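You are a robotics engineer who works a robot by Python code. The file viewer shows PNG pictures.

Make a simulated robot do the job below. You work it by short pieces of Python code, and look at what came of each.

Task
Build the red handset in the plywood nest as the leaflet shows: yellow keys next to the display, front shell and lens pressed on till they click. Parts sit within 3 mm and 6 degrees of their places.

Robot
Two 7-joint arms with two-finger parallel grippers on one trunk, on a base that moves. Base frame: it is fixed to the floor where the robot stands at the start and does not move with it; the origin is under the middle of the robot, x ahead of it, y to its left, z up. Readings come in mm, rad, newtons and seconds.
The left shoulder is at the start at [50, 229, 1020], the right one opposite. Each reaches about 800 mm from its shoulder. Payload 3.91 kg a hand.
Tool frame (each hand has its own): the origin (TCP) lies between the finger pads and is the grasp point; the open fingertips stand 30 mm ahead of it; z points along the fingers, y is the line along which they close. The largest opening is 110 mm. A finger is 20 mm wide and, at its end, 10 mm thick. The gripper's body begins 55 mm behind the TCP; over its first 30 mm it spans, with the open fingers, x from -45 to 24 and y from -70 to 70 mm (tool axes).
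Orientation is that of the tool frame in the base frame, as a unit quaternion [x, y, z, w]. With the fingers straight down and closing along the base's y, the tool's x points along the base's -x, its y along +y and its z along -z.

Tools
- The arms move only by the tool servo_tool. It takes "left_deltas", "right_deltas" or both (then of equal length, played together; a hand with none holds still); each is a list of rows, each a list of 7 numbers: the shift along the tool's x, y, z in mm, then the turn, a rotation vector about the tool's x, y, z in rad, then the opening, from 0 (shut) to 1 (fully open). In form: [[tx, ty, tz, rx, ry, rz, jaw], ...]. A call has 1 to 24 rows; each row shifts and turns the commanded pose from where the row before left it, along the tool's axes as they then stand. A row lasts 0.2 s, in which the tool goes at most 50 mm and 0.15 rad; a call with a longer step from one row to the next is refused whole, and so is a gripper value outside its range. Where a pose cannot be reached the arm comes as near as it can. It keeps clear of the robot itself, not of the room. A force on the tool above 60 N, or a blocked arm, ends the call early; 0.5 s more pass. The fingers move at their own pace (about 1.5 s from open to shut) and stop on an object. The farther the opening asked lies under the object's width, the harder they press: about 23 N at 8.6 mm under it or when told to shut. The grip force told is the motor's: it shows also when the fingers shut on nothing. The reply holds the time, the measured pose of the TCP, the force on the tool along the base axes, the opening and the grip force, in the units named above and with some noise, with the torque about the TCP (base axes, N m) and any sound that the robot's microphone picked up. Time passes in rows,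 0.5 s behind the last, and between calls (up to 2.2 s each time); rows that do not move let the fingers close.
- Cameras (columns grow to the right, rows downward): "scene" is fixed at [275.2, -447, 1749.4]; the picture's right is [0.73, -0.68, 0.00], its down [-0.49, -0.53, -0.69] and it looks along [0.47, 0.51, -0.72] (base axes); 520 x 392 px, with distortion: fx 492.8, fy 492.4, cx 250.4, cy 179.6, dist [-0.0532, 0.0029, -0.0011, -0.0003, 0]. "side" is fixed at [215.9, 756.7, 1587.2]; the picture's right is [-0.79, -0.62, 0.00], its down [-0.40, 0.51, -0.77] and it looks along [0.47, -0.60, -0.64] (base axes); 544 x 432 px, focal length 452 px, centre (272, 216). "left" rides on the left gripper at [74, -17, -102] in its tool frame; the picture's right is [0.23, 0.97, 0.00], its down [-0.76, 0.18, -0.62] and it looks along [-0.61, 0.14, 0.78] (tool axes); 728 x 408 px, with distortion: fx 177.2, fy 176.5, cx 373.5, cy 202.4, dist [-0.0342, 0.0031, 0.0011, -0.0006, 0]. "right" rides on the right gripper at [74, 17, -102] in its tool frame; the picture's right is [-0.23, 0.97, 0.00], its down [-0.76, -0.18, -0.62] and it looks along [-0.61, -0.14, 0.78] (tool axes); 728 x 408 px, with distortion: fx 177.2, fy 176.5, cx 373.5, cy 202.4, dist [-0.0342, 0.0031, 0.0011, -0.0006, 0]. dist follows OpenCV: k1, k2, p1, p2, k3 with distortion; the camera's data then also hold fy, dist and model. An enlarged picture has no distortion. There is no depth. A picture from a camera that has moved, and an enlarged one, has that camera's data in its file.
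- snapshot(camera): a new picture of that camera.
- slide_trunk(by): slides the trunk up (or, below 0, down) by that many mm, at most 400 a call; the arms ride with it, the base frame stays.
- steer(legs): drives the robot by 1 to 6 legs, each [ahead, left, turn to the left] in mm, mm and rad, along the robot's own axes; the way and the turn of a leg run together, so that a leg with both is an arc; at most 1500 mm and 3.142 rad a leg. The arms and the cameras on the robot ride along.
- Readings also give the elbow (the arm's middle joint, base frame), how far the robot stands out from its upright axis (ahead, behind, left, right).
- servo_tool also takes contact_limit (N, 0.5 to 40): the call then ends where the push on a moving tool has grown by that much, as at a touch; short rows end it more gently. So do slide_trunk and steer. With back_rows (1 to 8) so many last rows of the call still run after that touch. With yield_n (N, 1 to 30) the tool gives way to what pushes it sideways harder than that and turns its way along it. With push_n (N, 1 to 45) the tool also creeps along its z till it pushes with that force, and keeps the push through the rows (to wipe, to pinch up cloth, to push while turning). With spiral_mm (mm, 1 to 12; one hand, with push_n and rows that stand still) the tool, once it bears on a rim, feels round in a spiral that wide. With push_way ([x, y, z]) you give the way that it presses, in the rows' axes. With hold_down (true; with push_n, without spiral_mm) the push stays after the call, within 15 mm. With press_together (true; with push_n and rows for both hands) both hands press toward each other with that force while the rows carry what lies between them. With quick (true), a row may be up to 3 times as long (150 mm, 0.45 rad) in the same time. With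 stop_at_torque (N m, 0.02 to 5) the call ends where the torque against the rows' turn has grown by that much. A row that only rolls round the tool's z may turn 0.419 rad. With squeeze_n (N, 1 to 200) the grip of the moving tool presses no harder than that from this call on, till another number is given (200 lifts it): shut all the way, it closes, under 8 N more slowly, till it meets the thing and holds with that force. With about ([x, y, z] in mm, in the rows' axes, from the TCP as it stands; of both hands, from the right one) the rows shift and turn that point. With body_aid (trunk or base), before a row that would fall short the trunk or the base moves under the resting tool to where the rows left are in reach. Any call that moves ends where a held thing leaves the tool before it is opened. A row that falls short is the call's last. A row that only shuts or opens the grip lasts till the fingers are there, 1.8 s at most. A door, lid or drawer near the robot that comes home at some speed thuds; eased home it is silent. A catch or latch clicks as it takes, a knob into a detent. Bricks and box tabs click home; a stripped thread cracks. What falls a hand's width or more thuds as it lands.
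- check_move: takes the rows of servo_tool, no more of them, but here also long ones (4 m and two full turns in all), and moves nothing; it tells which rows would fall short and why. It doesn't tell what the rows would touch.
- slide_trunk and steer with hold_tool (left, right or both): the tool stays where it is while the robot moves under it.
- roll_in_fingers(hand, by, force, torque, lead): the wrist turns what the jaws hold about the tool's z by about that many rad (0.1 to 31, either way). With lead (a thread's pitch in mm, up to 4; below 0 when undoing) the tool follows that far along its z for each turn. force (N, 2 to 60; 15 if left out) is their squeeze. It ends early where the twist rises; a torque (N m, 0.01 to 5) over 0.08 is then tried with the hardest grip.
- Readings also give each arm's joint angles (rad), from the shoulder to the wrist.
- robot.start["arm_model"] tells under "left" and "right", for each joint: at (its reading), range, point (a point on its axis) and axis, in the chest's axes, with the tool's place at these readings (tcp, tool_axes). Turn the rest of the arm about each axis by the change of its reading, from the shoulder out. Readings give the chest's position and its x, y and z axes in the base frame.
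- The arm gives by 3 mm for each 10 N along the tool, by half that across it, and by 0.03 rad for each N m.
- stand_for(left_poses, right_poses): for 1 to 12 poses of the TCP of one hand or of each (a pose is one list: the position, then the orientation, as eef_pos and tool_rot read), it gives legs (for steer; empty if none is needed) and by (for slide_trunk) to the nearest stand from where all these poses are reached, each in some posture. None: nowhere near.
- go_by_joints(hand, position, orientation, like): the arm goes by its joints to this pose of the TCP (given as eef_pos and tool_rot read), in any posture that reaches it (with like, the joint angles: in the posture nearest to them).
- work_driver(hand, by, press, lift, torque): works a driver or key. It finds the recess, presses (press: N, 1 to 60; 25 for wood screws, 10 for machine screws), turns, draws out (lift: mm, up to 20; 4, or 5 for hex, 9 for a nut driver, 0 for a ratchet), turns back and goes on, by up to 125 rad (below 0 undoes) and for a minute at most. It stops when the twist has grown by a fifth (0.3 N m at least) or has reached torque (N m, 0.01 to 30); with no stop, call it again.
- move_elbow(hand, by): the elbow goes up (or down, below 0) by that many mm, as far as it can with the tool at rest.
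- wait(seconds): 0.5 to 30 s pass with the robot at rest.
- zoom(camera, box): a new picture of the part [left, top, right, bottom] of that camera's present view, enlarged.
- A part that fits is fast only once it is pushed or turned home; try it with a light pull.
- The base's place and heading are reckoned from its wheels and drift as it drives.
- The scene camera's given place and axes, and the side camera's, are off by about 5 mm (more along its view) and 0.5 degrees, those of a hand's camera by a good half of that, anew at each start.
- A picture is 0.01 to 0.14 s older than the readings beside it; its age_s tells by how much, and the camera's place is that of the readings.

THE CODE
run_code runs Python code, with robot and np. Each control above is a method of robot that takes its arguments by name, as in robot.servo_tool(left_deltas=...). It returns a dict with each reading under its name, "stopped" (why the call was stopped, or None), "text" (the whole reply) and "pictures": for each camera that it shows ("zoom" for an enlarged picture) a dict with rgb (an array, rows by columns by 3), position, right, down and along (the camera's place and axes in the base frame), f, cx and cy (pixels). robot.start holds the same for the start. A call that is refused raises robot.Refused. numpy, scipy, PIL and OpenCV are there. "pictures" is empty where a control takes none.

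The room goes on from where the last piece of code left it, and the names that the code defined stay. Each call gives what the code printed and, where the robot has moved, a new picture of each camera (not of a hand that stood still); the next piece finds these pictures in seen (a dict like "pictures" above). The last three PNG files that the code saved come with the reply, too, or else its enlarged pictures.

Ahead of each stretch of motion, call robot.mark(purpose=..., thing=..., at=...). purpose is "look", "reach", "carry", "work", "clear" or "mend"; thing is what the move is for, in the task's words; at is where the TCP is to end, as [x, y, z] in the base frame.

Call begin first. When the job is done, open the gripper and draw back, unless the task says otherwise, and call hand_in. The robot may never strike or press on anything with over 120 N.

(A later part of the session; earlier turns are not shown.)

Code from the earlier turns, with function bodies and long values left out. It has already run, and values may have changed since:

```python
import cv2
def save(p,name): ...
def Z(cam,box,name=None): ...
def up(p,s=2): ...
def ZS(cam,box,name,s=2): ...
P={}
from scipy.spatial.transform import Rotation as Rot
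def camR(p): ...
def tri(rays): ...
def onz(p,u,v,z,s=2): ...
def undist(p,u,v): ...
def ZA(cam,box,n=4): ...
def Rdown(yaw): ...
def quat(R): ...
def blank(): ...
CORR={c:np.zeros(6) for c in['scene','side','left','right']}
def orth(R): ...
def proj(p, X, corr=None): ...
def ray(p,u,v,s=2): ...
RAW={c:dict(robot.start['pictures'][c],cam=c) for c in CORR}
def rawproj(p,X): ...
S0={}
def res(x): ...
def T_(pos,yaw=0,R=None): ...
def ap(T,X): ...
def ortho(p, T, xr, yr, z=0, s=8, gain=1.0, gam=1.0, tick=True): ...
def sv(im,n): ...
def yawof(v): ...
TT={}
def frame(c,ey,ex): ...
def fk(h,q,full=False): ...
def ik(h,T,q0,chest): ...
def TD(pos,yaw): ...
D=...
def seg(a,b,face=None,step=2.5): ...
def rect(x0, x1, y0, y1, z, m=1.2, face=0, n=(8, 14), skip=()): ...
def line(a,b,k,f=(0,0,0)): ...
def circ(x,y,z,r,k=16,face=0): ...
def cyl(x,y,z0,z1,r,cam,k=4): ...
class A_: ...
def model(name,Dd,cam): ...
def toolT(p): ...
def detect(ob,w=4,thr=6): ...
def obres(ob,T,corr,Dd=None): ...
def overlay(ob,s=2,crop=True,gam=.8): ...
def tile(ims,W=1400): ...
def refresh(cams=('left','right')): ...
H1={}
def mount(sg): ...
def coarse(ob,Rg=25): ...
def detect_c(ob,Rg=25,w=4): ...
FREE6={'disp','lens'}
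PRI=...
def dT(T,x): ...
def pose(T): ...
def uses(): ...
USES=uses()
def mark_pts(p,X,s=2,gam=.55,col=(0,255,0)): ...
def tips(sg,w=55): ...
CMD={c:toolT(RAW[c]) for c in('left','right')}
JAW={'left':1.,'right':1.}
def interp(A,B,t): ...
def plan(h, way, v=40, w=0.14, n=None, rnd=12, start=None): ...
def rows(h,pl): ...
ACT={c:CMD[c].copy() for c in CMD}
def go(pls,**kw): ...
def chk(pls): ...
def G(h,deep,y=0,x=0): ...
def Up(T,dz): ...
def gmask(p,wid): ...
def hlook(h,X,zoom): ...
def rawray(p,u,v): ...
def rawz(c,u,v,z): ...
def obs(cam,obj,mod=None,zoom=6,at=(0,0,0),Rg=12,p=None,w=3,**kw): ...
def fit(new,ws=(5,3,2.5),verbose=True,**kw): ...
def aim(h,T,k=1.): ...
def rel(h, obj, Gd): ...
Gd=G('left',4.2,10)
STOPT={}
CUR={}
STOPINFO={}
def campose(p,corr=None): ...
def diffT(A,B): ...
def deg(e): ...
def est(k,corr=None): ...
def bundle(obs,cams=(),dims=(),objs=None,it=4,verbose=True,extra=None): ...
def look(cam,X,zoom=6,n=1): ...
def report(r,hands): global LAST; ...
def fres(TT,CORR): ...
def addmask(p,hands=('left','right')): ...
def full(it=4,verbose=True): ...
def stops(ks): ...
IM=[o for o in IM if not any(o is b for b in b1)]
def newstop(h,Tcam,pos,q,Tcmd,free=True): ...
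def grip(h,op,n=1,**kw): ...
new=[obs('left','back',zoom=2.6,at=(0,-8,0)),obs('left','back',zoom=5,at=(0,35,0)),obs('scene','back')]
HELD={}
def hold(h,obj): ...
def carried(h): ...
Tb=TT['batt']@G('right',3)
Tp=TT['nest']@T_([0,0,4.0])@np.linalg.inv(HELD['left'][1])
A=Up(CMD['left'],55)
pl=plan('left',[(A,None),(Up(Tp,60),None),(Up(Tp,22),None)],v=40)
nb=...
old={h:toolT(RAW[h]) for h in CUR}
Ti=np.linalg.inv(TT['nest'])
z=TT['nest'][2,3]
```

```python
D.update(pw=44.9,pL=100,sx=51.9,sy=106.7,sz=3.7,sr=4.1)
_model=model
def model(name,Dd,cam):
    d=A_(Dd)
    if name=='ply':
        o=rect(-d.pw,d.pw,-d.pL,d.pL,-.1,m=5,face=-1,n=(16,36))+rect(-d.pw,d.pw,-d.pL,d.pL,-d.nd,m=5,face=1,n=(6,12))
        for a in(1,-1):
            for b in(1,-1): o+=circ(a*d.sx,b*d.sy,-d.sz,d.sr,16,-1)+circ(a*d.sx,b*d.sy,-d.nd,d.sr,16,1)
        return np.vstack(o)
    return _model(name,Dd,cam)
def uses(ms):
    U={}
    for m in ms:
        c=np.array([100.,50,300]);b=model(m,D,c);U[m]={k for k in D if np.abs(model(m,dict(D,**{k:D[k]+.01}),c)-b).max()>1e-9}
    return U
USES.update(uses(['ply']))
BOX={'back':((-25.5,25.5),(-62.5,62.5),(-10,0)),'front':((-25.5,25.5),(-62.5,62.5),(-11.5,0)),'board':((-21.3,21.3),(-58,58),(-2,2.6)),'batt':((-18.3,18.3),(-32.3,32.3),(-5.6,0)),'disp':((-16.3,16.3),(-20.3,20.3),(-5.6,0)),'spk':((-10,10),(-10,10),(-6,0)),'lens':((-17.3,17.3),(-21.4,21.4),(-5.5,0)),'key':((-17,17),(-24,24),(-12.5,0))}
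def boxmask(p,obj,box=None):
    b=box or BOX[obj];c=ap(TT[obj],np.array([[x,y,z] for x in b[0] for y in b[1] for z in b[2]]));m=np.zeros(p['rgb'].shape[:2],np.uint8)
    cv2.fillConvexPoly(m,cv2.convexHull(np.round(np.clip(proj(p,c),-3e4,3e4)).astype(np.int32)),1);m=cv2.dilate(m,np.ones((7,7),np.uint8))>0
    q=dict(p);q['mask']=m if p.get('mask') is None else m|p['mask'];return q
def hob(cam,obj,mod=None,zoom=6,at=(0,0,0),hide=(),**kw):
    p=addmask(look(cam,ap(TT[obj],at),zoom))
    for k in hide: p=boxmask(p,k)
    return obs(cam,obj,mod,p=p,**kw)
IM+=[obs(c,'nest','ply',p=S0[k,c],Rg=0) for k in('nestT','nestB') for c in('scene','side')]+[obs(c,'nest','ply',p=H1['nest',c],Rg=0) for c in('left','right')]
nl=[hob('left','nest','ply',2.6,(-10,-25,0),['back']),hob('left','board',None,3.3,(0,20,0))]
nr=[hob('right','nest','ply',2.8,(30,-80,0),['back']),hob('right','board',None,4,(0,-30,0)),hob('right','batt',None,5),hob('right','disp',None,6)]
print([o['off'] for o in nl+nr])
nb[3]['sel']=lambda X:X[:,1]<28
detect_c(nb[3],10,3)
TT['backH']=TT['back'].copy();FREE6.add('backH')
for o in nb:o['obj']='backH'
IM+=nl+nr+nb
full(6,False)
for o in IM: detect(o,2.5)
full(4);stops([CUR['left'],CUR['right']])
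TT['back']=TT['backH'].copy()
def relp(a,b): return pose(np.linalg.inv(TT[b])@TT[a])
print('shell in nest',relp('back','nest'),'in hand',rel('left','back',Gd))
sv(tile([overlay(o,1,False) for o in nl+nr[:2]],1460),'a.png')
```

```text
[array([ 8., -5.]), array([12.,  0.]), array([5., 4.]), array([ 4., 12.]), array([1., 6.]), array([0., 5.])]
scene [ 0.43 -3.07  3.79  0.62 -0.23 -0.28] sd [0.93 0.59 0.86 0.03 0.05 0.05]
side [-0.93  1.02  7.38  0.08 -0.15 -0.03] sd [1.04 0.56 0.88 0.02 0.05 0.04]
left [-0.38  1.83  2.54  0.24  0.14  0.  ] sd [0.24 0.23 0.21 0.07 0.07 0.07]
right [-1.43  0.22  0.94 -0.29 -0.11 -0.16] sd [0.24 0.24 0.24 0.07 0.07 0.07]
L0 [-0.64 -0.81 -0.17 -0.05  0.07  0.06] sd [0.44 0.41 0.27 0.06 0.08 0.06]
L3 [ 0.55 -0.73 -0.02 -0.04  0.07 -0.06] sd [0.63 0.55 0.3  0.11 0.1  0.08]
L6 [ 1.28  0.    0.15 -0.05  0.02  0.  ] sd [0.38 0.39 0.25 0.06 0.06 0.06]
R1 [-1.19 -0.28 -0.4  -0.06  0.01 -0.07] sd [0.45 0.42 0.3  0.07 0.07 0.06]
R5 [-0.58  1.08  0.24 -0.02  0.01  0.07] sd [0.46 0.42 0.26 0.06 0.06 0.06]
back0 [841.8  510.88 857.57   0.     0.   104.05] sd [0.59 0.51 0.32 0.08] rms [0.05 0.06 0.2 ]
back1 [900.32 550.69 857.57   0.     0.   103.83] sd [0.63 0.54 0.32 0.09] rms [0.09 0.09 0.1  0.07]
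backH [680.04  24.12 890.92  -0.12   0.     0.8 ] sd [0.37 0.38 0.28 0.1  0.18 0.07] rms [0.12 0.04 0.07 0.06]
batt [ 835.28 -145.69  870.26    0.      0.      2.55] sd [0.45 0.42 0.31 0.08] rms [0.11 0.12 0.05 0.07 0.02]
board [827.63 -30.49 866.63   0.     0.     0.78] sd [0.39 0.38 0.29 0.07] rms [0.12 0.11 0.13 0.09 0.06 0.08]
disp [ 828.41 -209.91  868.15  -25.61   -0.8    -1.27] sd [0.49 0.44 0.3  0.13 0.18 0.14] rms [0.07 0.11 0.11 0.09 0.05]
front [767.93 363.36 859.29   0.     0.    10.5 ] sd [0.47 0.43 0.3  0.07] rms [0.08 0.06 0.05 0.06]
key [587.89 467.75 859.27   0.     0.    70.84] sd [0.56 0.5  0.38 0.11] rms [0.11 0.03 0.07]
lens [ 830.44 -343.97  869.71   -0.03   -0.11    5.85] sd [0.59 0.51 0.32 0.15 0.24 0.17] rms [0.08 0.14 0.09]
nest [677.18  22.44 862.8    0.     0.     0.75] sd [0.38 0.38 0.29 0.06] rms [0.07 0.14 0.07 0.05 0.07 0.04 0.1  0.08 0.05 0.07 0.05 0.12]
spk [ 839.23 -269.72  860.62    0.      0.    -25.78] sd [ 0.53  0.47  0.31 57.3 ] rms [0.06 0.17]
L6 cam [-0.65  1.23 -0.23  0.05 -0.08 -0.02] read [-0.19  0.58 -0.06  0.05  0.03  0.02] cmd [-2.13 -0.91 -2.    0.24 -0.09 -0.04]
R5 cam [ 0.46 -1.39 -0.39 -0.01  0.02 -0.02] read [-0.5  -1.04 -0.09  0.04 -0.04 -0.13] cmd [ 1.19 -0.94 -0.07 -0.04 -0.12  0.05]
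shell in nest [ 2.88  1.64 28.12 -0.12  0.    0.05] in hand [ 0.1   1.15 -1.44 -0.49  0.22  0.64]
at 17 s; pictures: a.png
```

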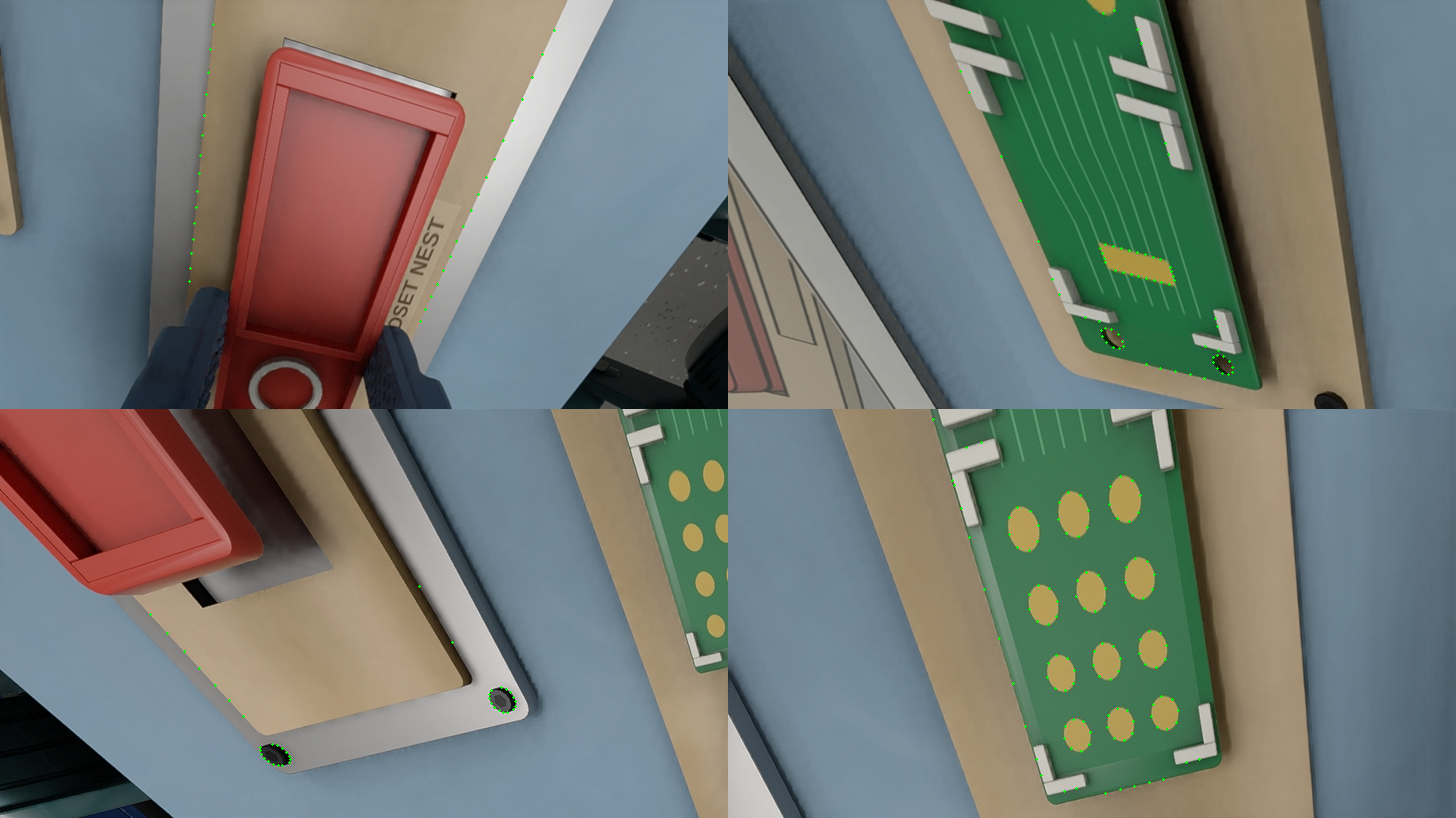

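```python
def bring(h,Tdes,k=1.,rot=True):
    obj=HELD[h][0];T=TT[obj]
    if not rot: Tdes=T_(Tdes[:3,3],R=T[:3,:3])
    return aim(h,Tdes@np.linalg.inv(T)@ACT[h],k)
hold('left','back')
r=go({'left':plan('left',[(bring('left',TT['nest']@T_([0,0,12.5])),None)],n=3)});carried('left')
def meas_back():
    global nb
    nb=[obs('left','back',zoom=2.6,at=(0,-8,0)),obs('left','back',zoom=5,at=(0,35,0)),obs('scene','back'),obs('side','back',sel=lambda X:X[:,1]<15),hob('left','nest','ply',2.6,(-10,-45,0),['back']),hob('left','board',None,3.3,(0,10,0))]
    print([o['off'] for o in nb]);fit(nb,cams=[CUR['left']],objs=['back'],ws=(3,2.5));stops([CUR['left']])
    print('shell in nest',relp('back','nest'),'in hand',rel('left','back',Gd));hold('left','back')
meas_back()
sv(tile([overlay(o,1,False) for o in nb[2:5]],1460),'a.png')
```

```text
L7 at [675.71  33.5  897.75] cam-cmd [ 1.11  1.27  0.64 -0.34  0.08  0.15] read-cmd [ 1.69  2.02 -0.46 -0.15  0.12  0.11] 
   F [0.1, -0.6, -0.7] M [-0.01, -0.03, 0.03] grip 49.7 22.9
[array([0., 0.]), array([0., 0.]), array([ 4., -2.]), array([-2., -3.]), array([ 6., -3.]), array([12.,  6.])]
L7 [ 1.51 -0.74  0.47 -0.01 -0.02 -0.01] sd [0.04 0.07 0.07 0.05 0.03 0.02]
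back [677.26  21.58 873.88   0.03   0.05   0.79] sd [0.04 0.04 0.05 0.08 0.16 0.04] rms [0.09 0.05 0.08 0.1 ]
L7 cam [-1.1   1.19  0.08 -0.09  0.    0.03] read [-0.52  1.93 -1.03  0.1   0.04 -0.01] cmd [-2.21 -0.09 -0.56  0.25 -0.07 -0.12]
shell in nest [ 0.06 -0.86 11.08  0.03  0.05  0.04] in hand [ 0.09  1.2  -1.46 -0.54  0.16  0.68]
at 18 s; pictures: scene, left, side, a.png
```

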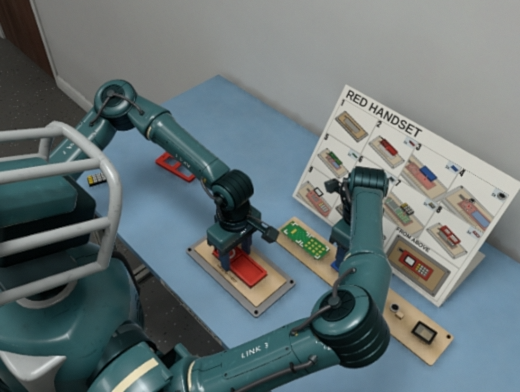

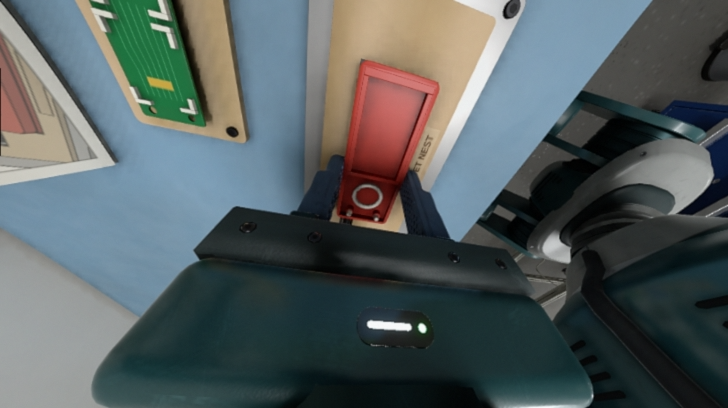

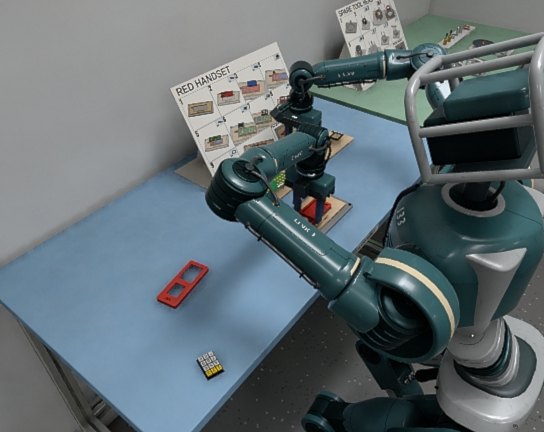

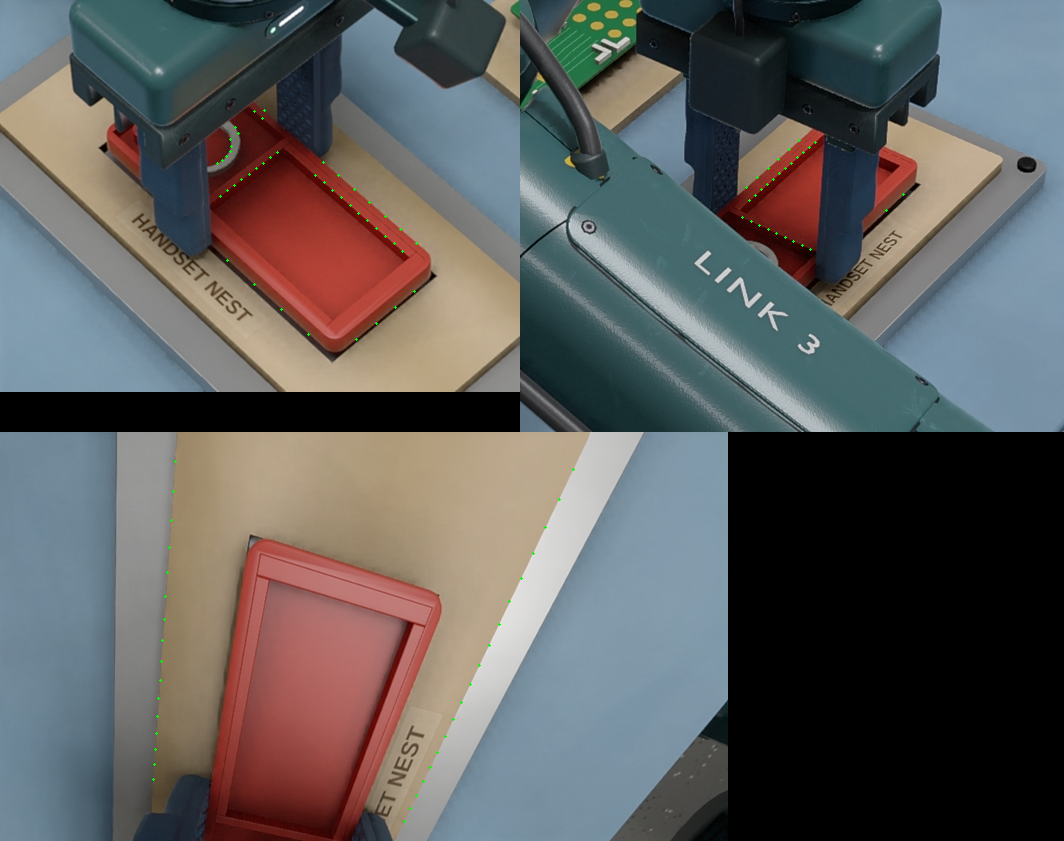

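```python
A=bring('left',TT['nest']@T_([0,0,10.7]),rot=False)
pl=[(A,0),(Up(A,-.7),0),(Up(A,-2),0),(Up(A,-3.4),0),(Up(A,-4.7),0)]
r=go({'left':pl},contact_limit=4);carried('left');meas_back()
sv(tile([overlay(o,1,False) for o in nb[2:4]],1460),'a.png')
```

```text
L8 at [676.8   35.22 894.3 ] cam-cmd [ 1.37  1.3   1.22 -0.29 -0.07  0.13] read-cmd [ 2.36  2.06  2.21 -0.31 -0.05  0.11] 
   F [0.7, 0.4, 1.6] M [0.04, -0.06, 0.0] grip 49.7 23.3
[array([0., 0.]), array([0., 0.]), array([3., 1.]), array([ 0., -2.]), array([1., 1.]), array([3., 5.])]
L8 [ 0.4  -1.   -0.05 -0.01  0.05  0.03] sd [0.03 0.07 0.06 0.05 0.02 0.02]
back [677.28  22.92 870.04  -0.04  -0.45   0.83] sd [0.04 0.05 0.05 0.08 0.17 0.04] rms [0.08 0.05 0.09 0.08]
L8 cam [-0.89  0.62 -0.45  0.01 -0.07 -0.02] read [ 0.1   1.38  0.54 -0.   -0.04 -0.05] cmd [-2.26 -0.68 -1.67  0.3   0.01 -0.16]
shell in nest [ 0.11  0.48  7.24 -0.04 -0.45  0.08] in hand [ 0.26  1.27 -1.57 -0.52  0.57  0.68]
at 20 s; pictures: scene, left, side, a.png
```

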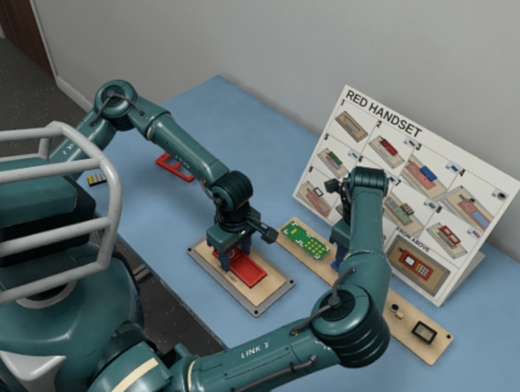

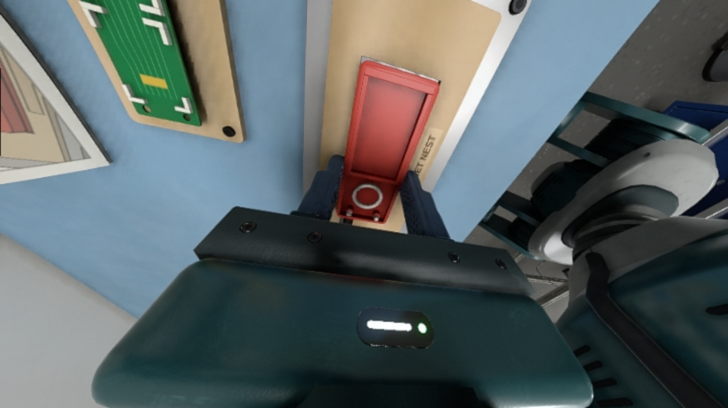

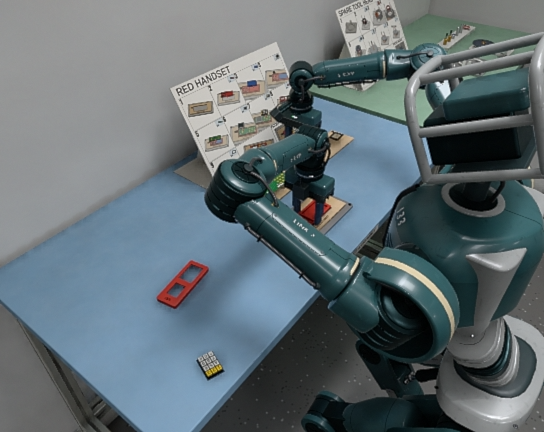

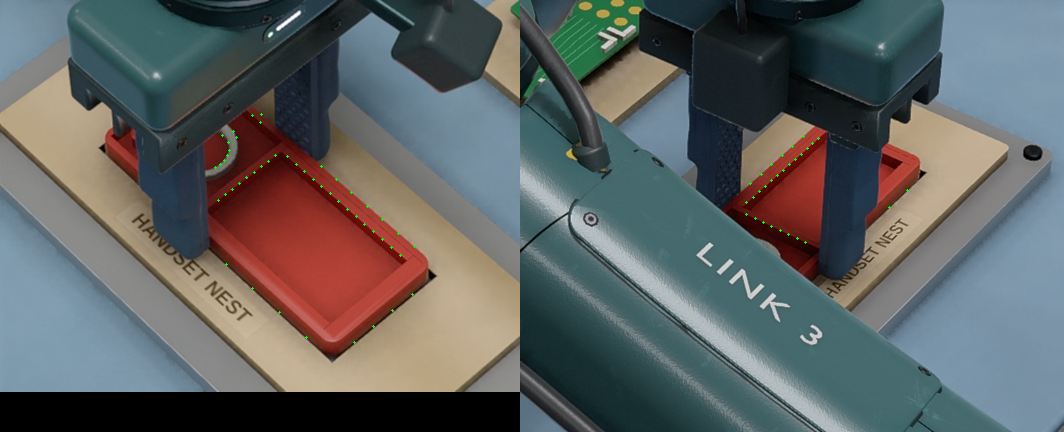

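```python
Tk=TT['key']@G('left',6)
robot.mark(purpose='clear',thing='back shell',at=Up(CMD['left'],50)[:3,3].tolist())
A=Up(CMD['left'],.8)
r=go({'left':[(A,56/110),(A,62/110),(A,62/110),(Up(A,6),62/110),(Up(A,25),62/110),(Up(A,50),62/110)]})
robot.mark(purpose='reach',thing='keypad',at=Up(Tk,45)[:3,3].tolist())
r=go({'left':plan('left',[(Up(Tk,45),48)],v=42)})
TT['back']=TT['nest']@T_([0,0,4])
nb=[obs('scene','back','backin'),obs('side','back','backin')];fit(nb);print(relp('back','nest'))
sv(tile([overlay(o,2) for o in nb],1600),'a.png')
```

```text
L9 at [675.57  33.94 942.32] cam-cmd [ 0.27  0.15 -1.14  0.07  0.14  0.15] read-cmd [ 2.26  1.46 -0.99  0.02  0.12  0.11] 
   F [-0.1, -0.4, -0.7] M [0.01, 0.0, 0.02] grip 62.4 0.1
L10 at [585.86 469.49 929.09] cam-cmd [-2.77  1.04  0.91 -0.41  0.1   0.17] read-cmd [-1.29  2.45  0.73 -0.57  0.1   0.04] 
   F [-0.2, 0.6, -0.1] M [-0.02, -0.04, 0.01] grip 49.2 0.0
back [676.74  22.96 865.71   0.01  -0.16   0.87] sd [0.06 0.05 0.06 0.08 0.24 0.07] rms [0.08 0.07]
[-0.44  0.53  2.91  0.01 -0.16  0.12]
at 25 s; pictures: scene, left, side, a.png
```

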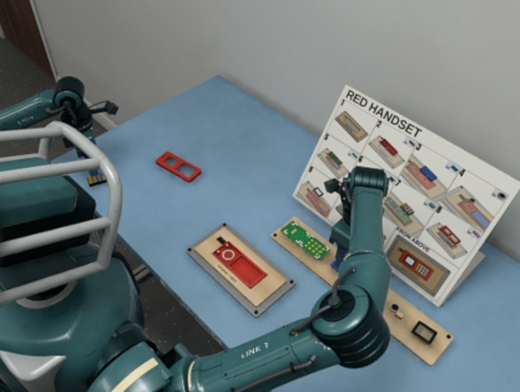

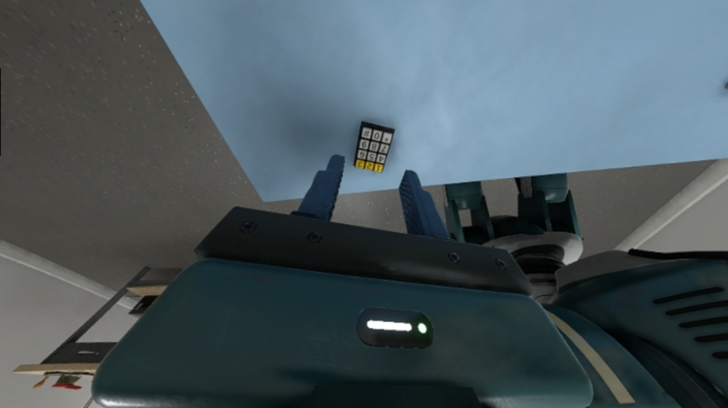

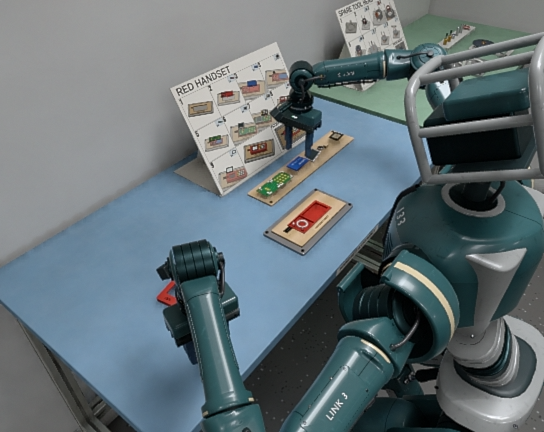

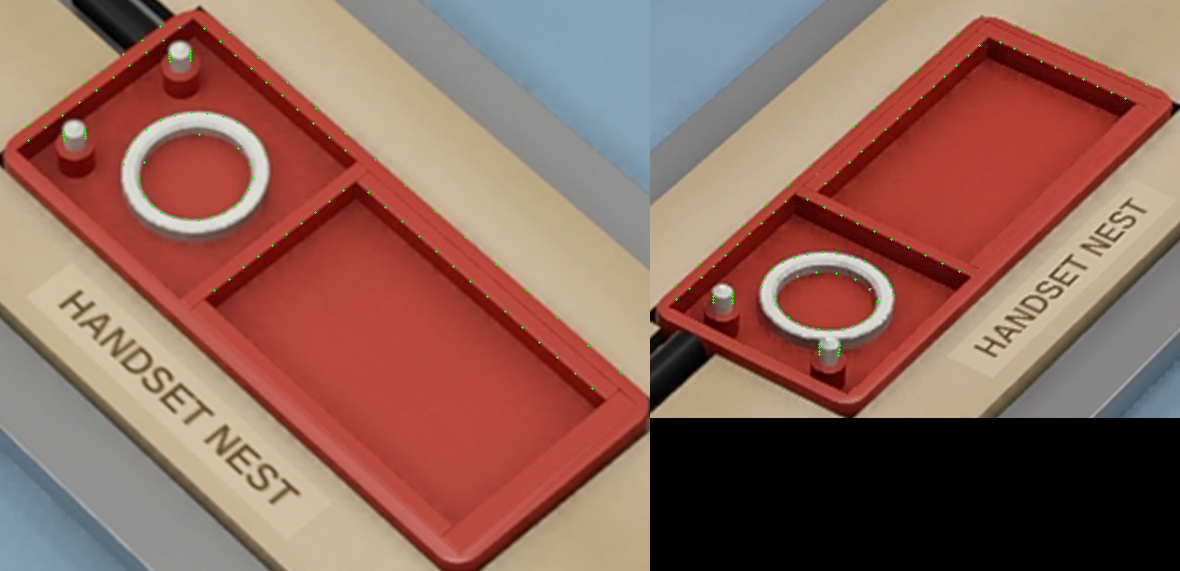

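```python
FREE6.discard('back');TT['back']=T_(TT['back'][:3,3],pose(TT['back'])[5]);fit(nb,verbose=False)
def go(pls,settle=0,**kw):
    pls={h:pl+[pl[-1]]*settle for h,pl in pls.items()}
    r=robot.servo_tool(**{h+'_deltas':rows(h,pl) for h,pl in pls.items()},**kw)
    for h,pl in pls.items(): CMD[h]=pl[-1][0].copy();JAW[h]=pl[-1][1]
    report(r,list(pls));return r
o=hob('right','batt',None,5);print(o['off'])
Gd=G('right',2.4);Tg=TT['batt']@Gd
robot.mark(purpose='reach',thing='battery',at=Tg[:3,3].tolist())
r=go({'right':plan('right',[(aim('right',Tg),50)],v=14)},settle=1)
nr=[hob('right','batt',None,4),hob('right','board',None,4,(0,-45,0)),hob('right','disp',None,6)]
print([o['off'] for o in nr]);fit(nr,cams=[CUR['right']],objs=[],ws=(3,2.5));stops([CUR['right']]);print(rel('right','batt',Gd))
def view(X,h=None,zoom=8,cams=('scene','side'),s=1,gam=.6):
    ims=[]
    for c in cams:
        p=look(c,X,zoom);w=LAST[(h or 'right')+'_grip_width']/2
        ims.append(mark_pts(p,ap(ACT[h],np.vstack([tips(1,w)[::2],tips(-1,w)[::2]])) if h else np.zeros((0,3)),s,gam))
    return ims
sv(tile(view(TT['batt'][:3,3],'right')+[overlay(nr[0],1,False)],1460),'a.png')
```

```text
[ 0. -1.]
R11 at [ 835.92 -146.48  896.48] cam-cmd [-0.23  0.36 -1.33  0.09  0.2   0.16] read-cmd [-1.97  0.22 -1.29  0.04  0.12 -0.  ] 
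   F [-0.4, -0.6, -1.0] M [0.02, 0.01, -0.02] grip 51.6 0.0
[array([ 0., -2.]), array([-1., -1.]), array([ 0., -3.])]
R11 [ 0.04 -0.12  0.53 -0.02  0.   -0.08] sd [0.04 0.03 0.05 0.04 0.07 0.02]
rms [0.04 0.06 0.05]
R11 cam [ 0.28  0.34 -0.55  0.04  0.04  0.17] read [-1.46  0.2  -0.5  -0.01 -0.04  0.  ] cmd [ 0.51 -0.02  0.78 -0.05 -0.16  0.01]
[ 0.63 -0.94 -0.86  0.01  0.04  0.05]
at 26 s; pictures: scene, right, side, a.png
```

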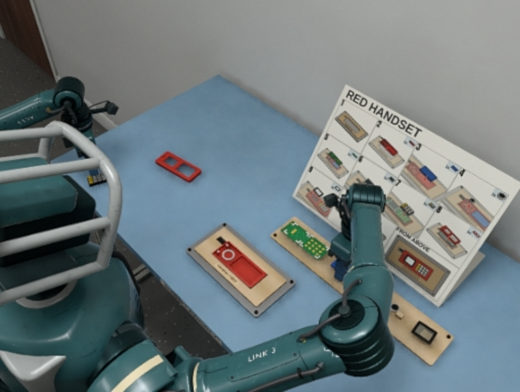

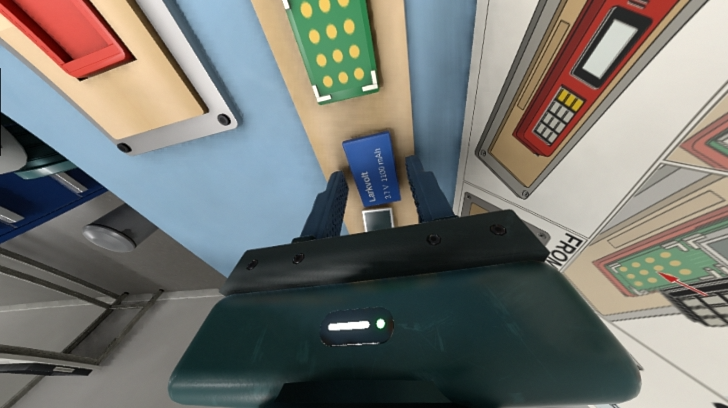

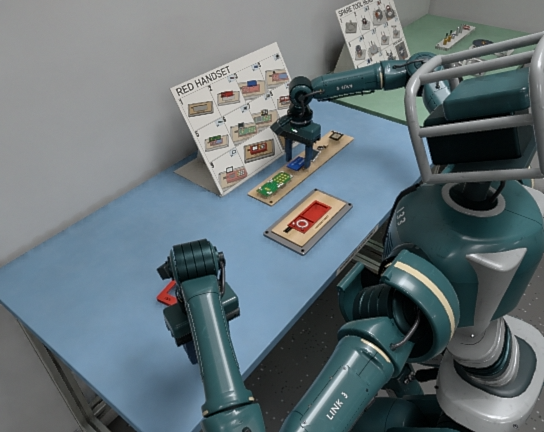

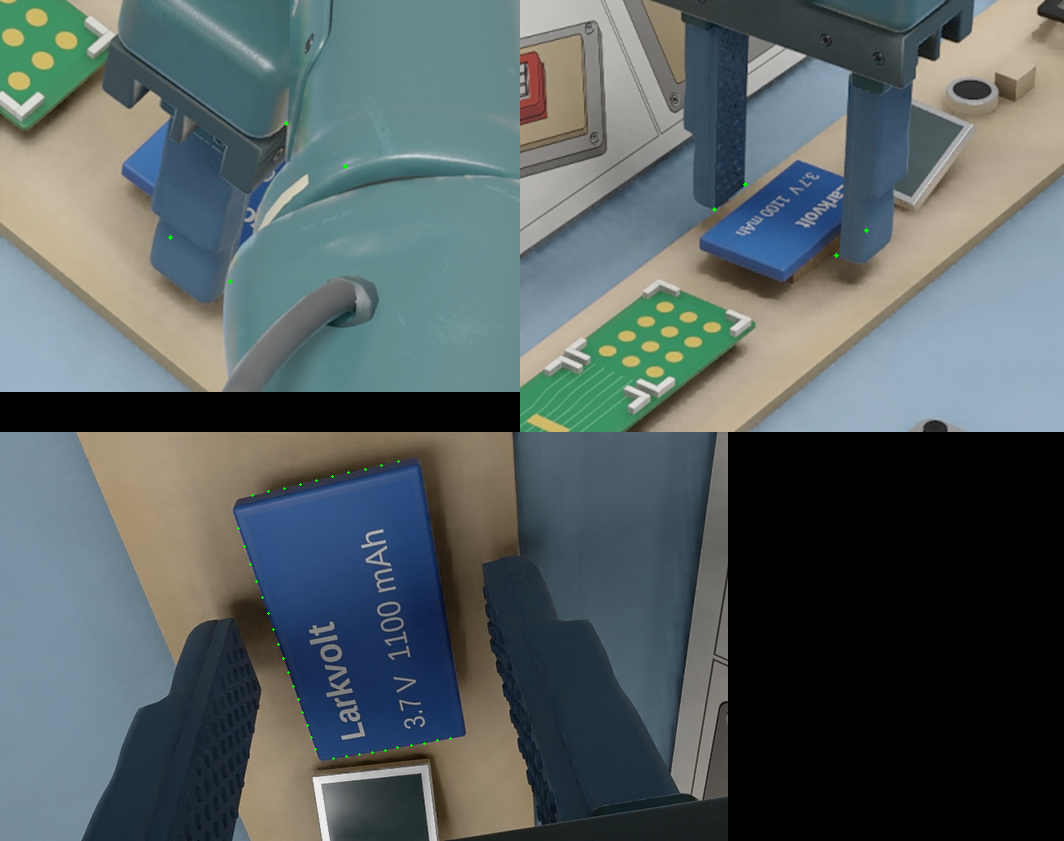

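```python
A=Up(CMD['right'],1.0)
r=go({'right':[(A,44/110),(A,0)]})
nr=[hob('right','batt',None,4),hob('right','board',None,4,(0,-45,0)),hob('right','disp',None,6),obs('side','batt')]
print([o['off'] for o in nr]);fit(nr,cams=[CUR['right']],objs=['batt'],ws=(3,2.5));stops([CUR['right']]);print(rel('right','batt',Gd))
sv(tile(view(TT['batt'][:3,3],'right',10,('side',))+[overlay(nr[0],1,False)],1460),'a.png')
```

```text
R12 at [ 835.96 -146.6   898.85] cam-cmd [-1.28 -0.13  0.51  0.2   0.14  0.12] read-cmd [-0.77  0.22 -0.39  0.04  0.12 -0.  ] 
   F [-0.9, 0.3, -0.6] M [0.0, -0.06, 0.0] grip 35.2 22.3
[array([0., 2.]), array([-1., -1.]), array([ -1., -10.]), array([-1., -1.])]
R12 [-0.05 -0.09 -0.51 -0.06  0.01 -0.06] sd [0.05 0.04 0.06 0.05 0.07 0.02]
batt [ 835.48 -145.72  870.83    0.      0.      2.76] sd [0.04 0.05 0.06 0.08] rms [0.05 0.11]
R12 cam [-0.72 -0.07  0.96  0.14  0.    0.13] read [-0.21  0.29  0.06 -0.02 -0.02 -0.  ] cmd [ 0.57  0.07  0.45 -0.06 -0.14  0.  ]
[ 0.38 -0.99 -0.09  0.02  0.02 -0.17]
at 27 s; pictures: scene, right, side, a.png
```

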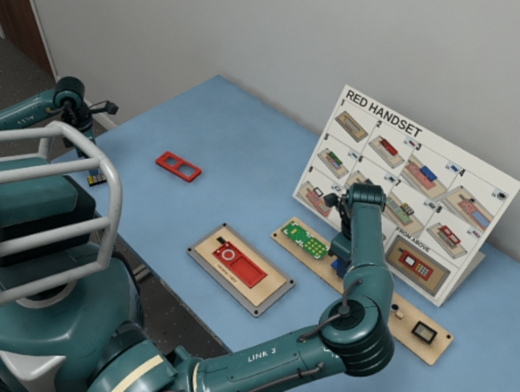

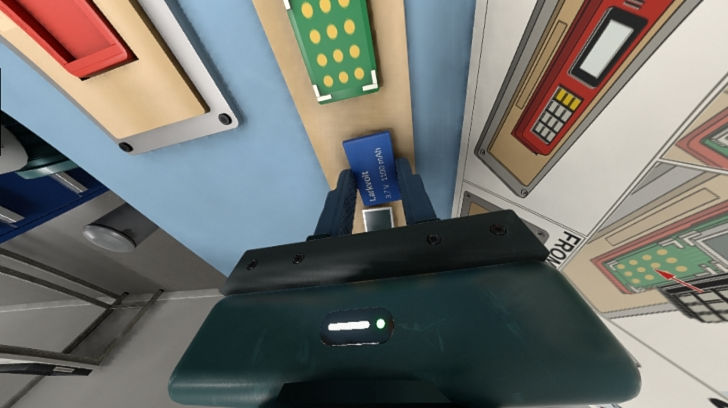

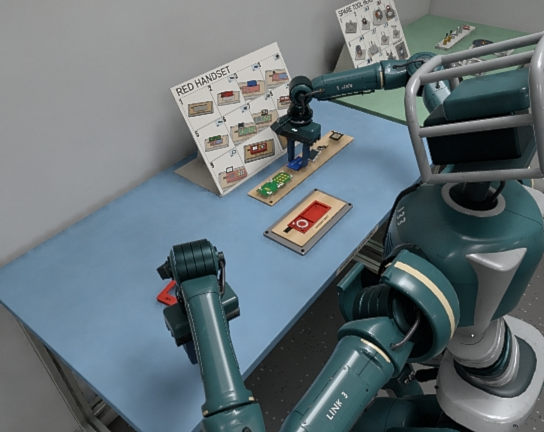

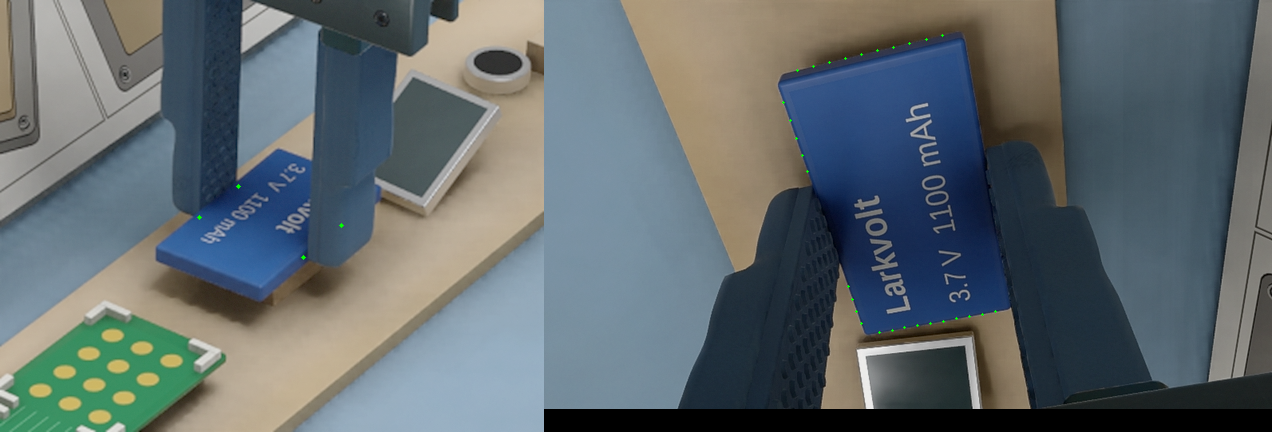

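```python
def freeze(obj,name,T=None):
    # earlier pictures keep the part's old pose under another name
    TT[name]=(TT[obj] if T is None else T).copy()
    if obj in FREE6: FREE6.add(name)
    for o in IM:
        if o['obj']==obj:o['obj']=name
freeze('batt','batt0',T_([835.28,-145.69,870.26],2.55))
IM+=nb;freeze('back','back2');full(3,False);TT['back']=TT['back2'].copy()
fit(nr,cams=[CUR['right']],objs=['batt'],ws=(2.5,),verbose=False)
print({k:round(v,2) for k,v in D.items()})
hold('right','batt');FREE6.add('batt')
def bay(z): return TT['back']@T_([0,(D['by3']+D['by4'])/2,z])
Tp=bring('right',bay(9))
robot.mark(purpose='carry',thing='battery',at=Up(Tp,-6)[:3,3].tolist())
r=go({'right':plan('right',[(Up(CMD['right'],32),None),(Up(Tp,26),None),(Tp,None)],v=26)},settle=1);carried('right')
def meas_batt():
    global nr
    nr=[hob('right','batt',None,4),hob('right','back','backin',3.5,(0,30,0),['batt']),hob('right','nest','ply',2.4,(0,20,0),['batt']),obs('side','batt')]
    print([o['off'] for o in nr]);fit(nr,cams=[CUR['right']],objs=['batt'],ws=(3,2.5));stops([CUR['right']]);print('in hand',rel('right','batt',Gd),'in bay',pose(np.linalg.inv(bay(0))@TT['batt']));hold('right','batt')
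meas_batt()
sv(tile(view(TT['batt'][:3,3],None,8,('scene',))+[overlay(o,1,False) for o in[nr[3],nr[0],nr[1]]],1460),'a.png')
```

```text
{'nw': 25.72, 'nl': 62.63, 'nd': 5.72, 'nax0': 7.09, 'nax1': 20.87, 'nay': 85.77, 'bw': 24.88, 'bl': 61.9, 'bh': 8.37, 'biw': 22.0, 'by1': 59.0, 'by2': 13.69, 'bbw': 18.77, 'by3': 10.77, 'by4': -54.59, 'bd': 5.36, 'ry': 33.88, 'rz': 2.53, 'ri': 10.61, 'ro': 13.5, 'px': 12.98, 'py': 52.37, 'pr': 1.92, 'fw': 24.64, 'fl': 61.54, 'fh': 10.25, 'fw1': 12.93, 'fy1': 41.84, 'fy2': 8.05, 'fw2': 16.63, 'fy3': -4.37, 'fy4': -51.58, 'ft': 3.3, 'cw': 20.72, 'cy1': 57.28, 'cy2': -57.32, 'hx': 12.94, 'hr': 2.35, 'gx': 10.04, 'gy': -12.42, 'gp': 10.99, 'gr': 2.97, 'gry0': 30.81, 'gry1': 36.02, 'grx': 7.34, 'kz': 2.55, 'dx': 16.4, 'dy1': 45.48, 'dy2': 4.51, 'ex': 17.41, 'ey1': -3.48, 'ey2': -52.35, 'kt': 2.51, 'aw': 17.77, 'al': 31.82, 'ah': 4.8, 'sw': 13.43, 'sl': 17.42, 'dw': 15.6, 'dl': 19.63, 'dh': 5.55, 'kr': 7.32, 'kR': 9.87, 'kh': 4.76, 'lw': 10.87, 'll': 14.6, 'lW': 16.84, 'lL': 21.31, 'lh': 1.92, 'qx': 9.98, 'qy': 10.96, 'qw': 3.94, 'ql': 4.36, 'qW': 16.24, 'qL': 23.27, 'qh': 13.27, 'qb': 1.5, 'pw': 44.94, 'pL': 99.89, 'sx': 51.93, 'sy': 106.85, 'sz': 3.47, 'sr': 4.07}
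R13 at [676.97   0.36 903.03] cam-cmd [-3.02  0.11  0.47  0.16  0.18 -0.15] read-cmd [-1.24  0.75  0.22  0.12  0.2  -0.23] 
   F [-0.8, 0.0, -0.8] M [-0.04, -0.02, -0.02] grip 35.2 23.0
[array([0., 0.]), array([5., 3.]), array([ 2., -2.]), array([-7.,  7.])]
R13 [-0.83  0.61  0.43  0.08 -0.05 -0.1 ] sd [0.06 0.05 0.08 0.06 0.07 0.03]
batt [675.68   2.06 875.97   0.16  -0.17   0.6 ] sd [0.05 0.05 0.07 0.11 0.24 0.08] rms [0.03 0.1 ]
R13 cam [-1.12 -0.72 -0.31 -0.06  0.03  0.13] read [ 0.66 -0.08 -0.56 -0.1   0.06  0.06] cmd [ 1.9  -0.83 -0.78 -0.22 -0.14  0.28]
in hand [ 0.54 -1.01 -0.1   0.02  0.2  -0.17] in bay [-1.39  1.04 10.25  0.16 -0.17 -0.28]
at 30 s; pictures: scene, right, side, a.png
```

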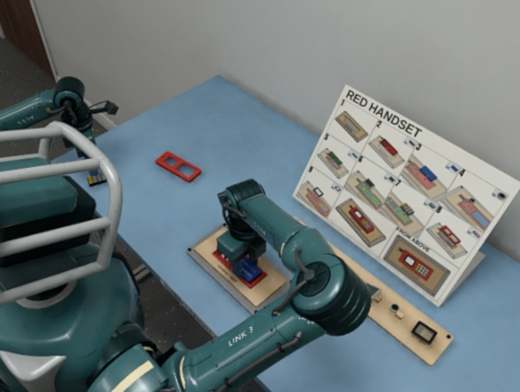

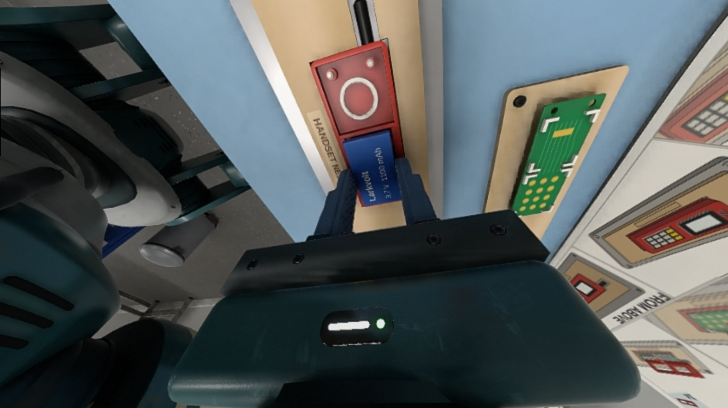

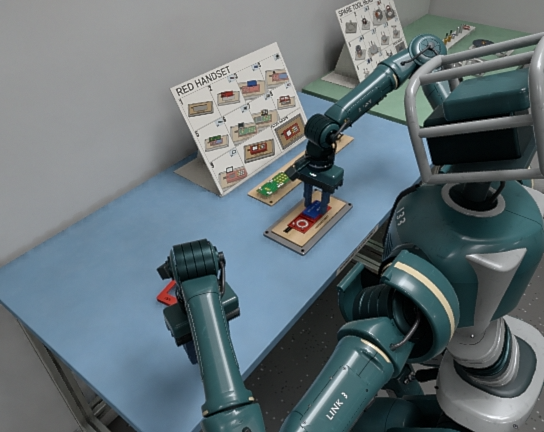

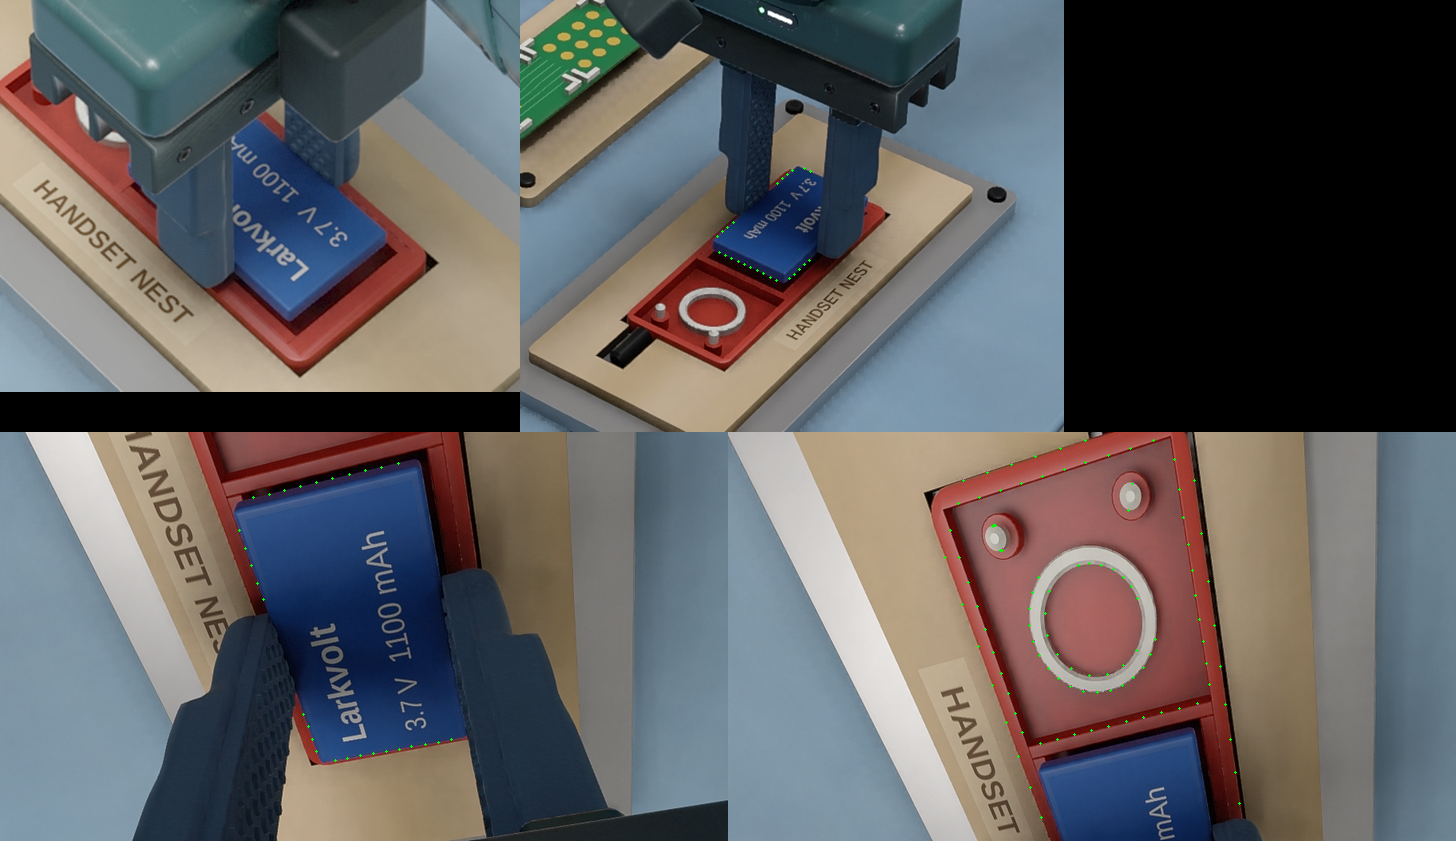

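```python
def yawonly(h,Tdes):
    # keep the present tilt, correct place and heading
    T=TT[HELD[h][0]];a=pose(np.linalg.inv(Tdes)@T)[5];return T_(Tdes[:3,3],R=Rot.from_euler('z',-a,degrees=True).as_matrix()@T[:3,:3])
r=go({'right':plan('right',[(bring('right',yawonly('right',bay(6.8))),None)],n=2)},settle=1);carried('right');meas_batt()
e=pose(np.linalg.inv(bay(0))@TT['batt'])
if max(abs(e[:2]))<.45:
    A=bring('right',yawonly('right',bay(3.0)))
    r=go({'right':plan('right',[(A,None)],n=3)},contact_limit=3);carried('right');meas_batt()
sv(tile(view(TT['batt'][:3,3],None,9)+[overlay(nr[0],1,False)],1460),'a.png')
```

```text
R14 at [678.73  -0.87 899.59] cam-cmd [-1.24 -0.49  0.56  0.07  0.24  0.1 ] read-cmd [-1.65  0.47  0.17  0.12  0.04 -0.02] 
   F [-0.1, -0.2, -0.2] M [-0.02, 0.0, 0.0] grip 35.2 23.1
[array([0., 0.]), array([ 2., -1.]), array([ 1., -2.]), array([12., 12.])]
R14 [-0.39 -0.1   0.11  0.03 -0.02 -0.03] sd [0.07 0.05 0.08 0.06 0.07 0.04]
batt [677.05  -1.06 869.23  -3.14  -1.16   2.  ] sd [0.07 0.07 0.1  0.13 0.33 0.12] rms [0.05 0.05]
R14 cam [-0.13 -0.38  0.09 -0.05  0.11  0.1 ] read [-0.54  0.57 -0.3  -0.   -0.08 -0.03] cmd [ 1.11  0.11 -0.47 -0.12 -0.12 -0.01]
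in hand [ 1.91 -1.63  2.8   3.21  1.19 -0.97] in bay [-0.07 -2.1   3.51 -3.14 -1.16  1.12]
at 30 s; pictures: scene, right, side, a.png
```

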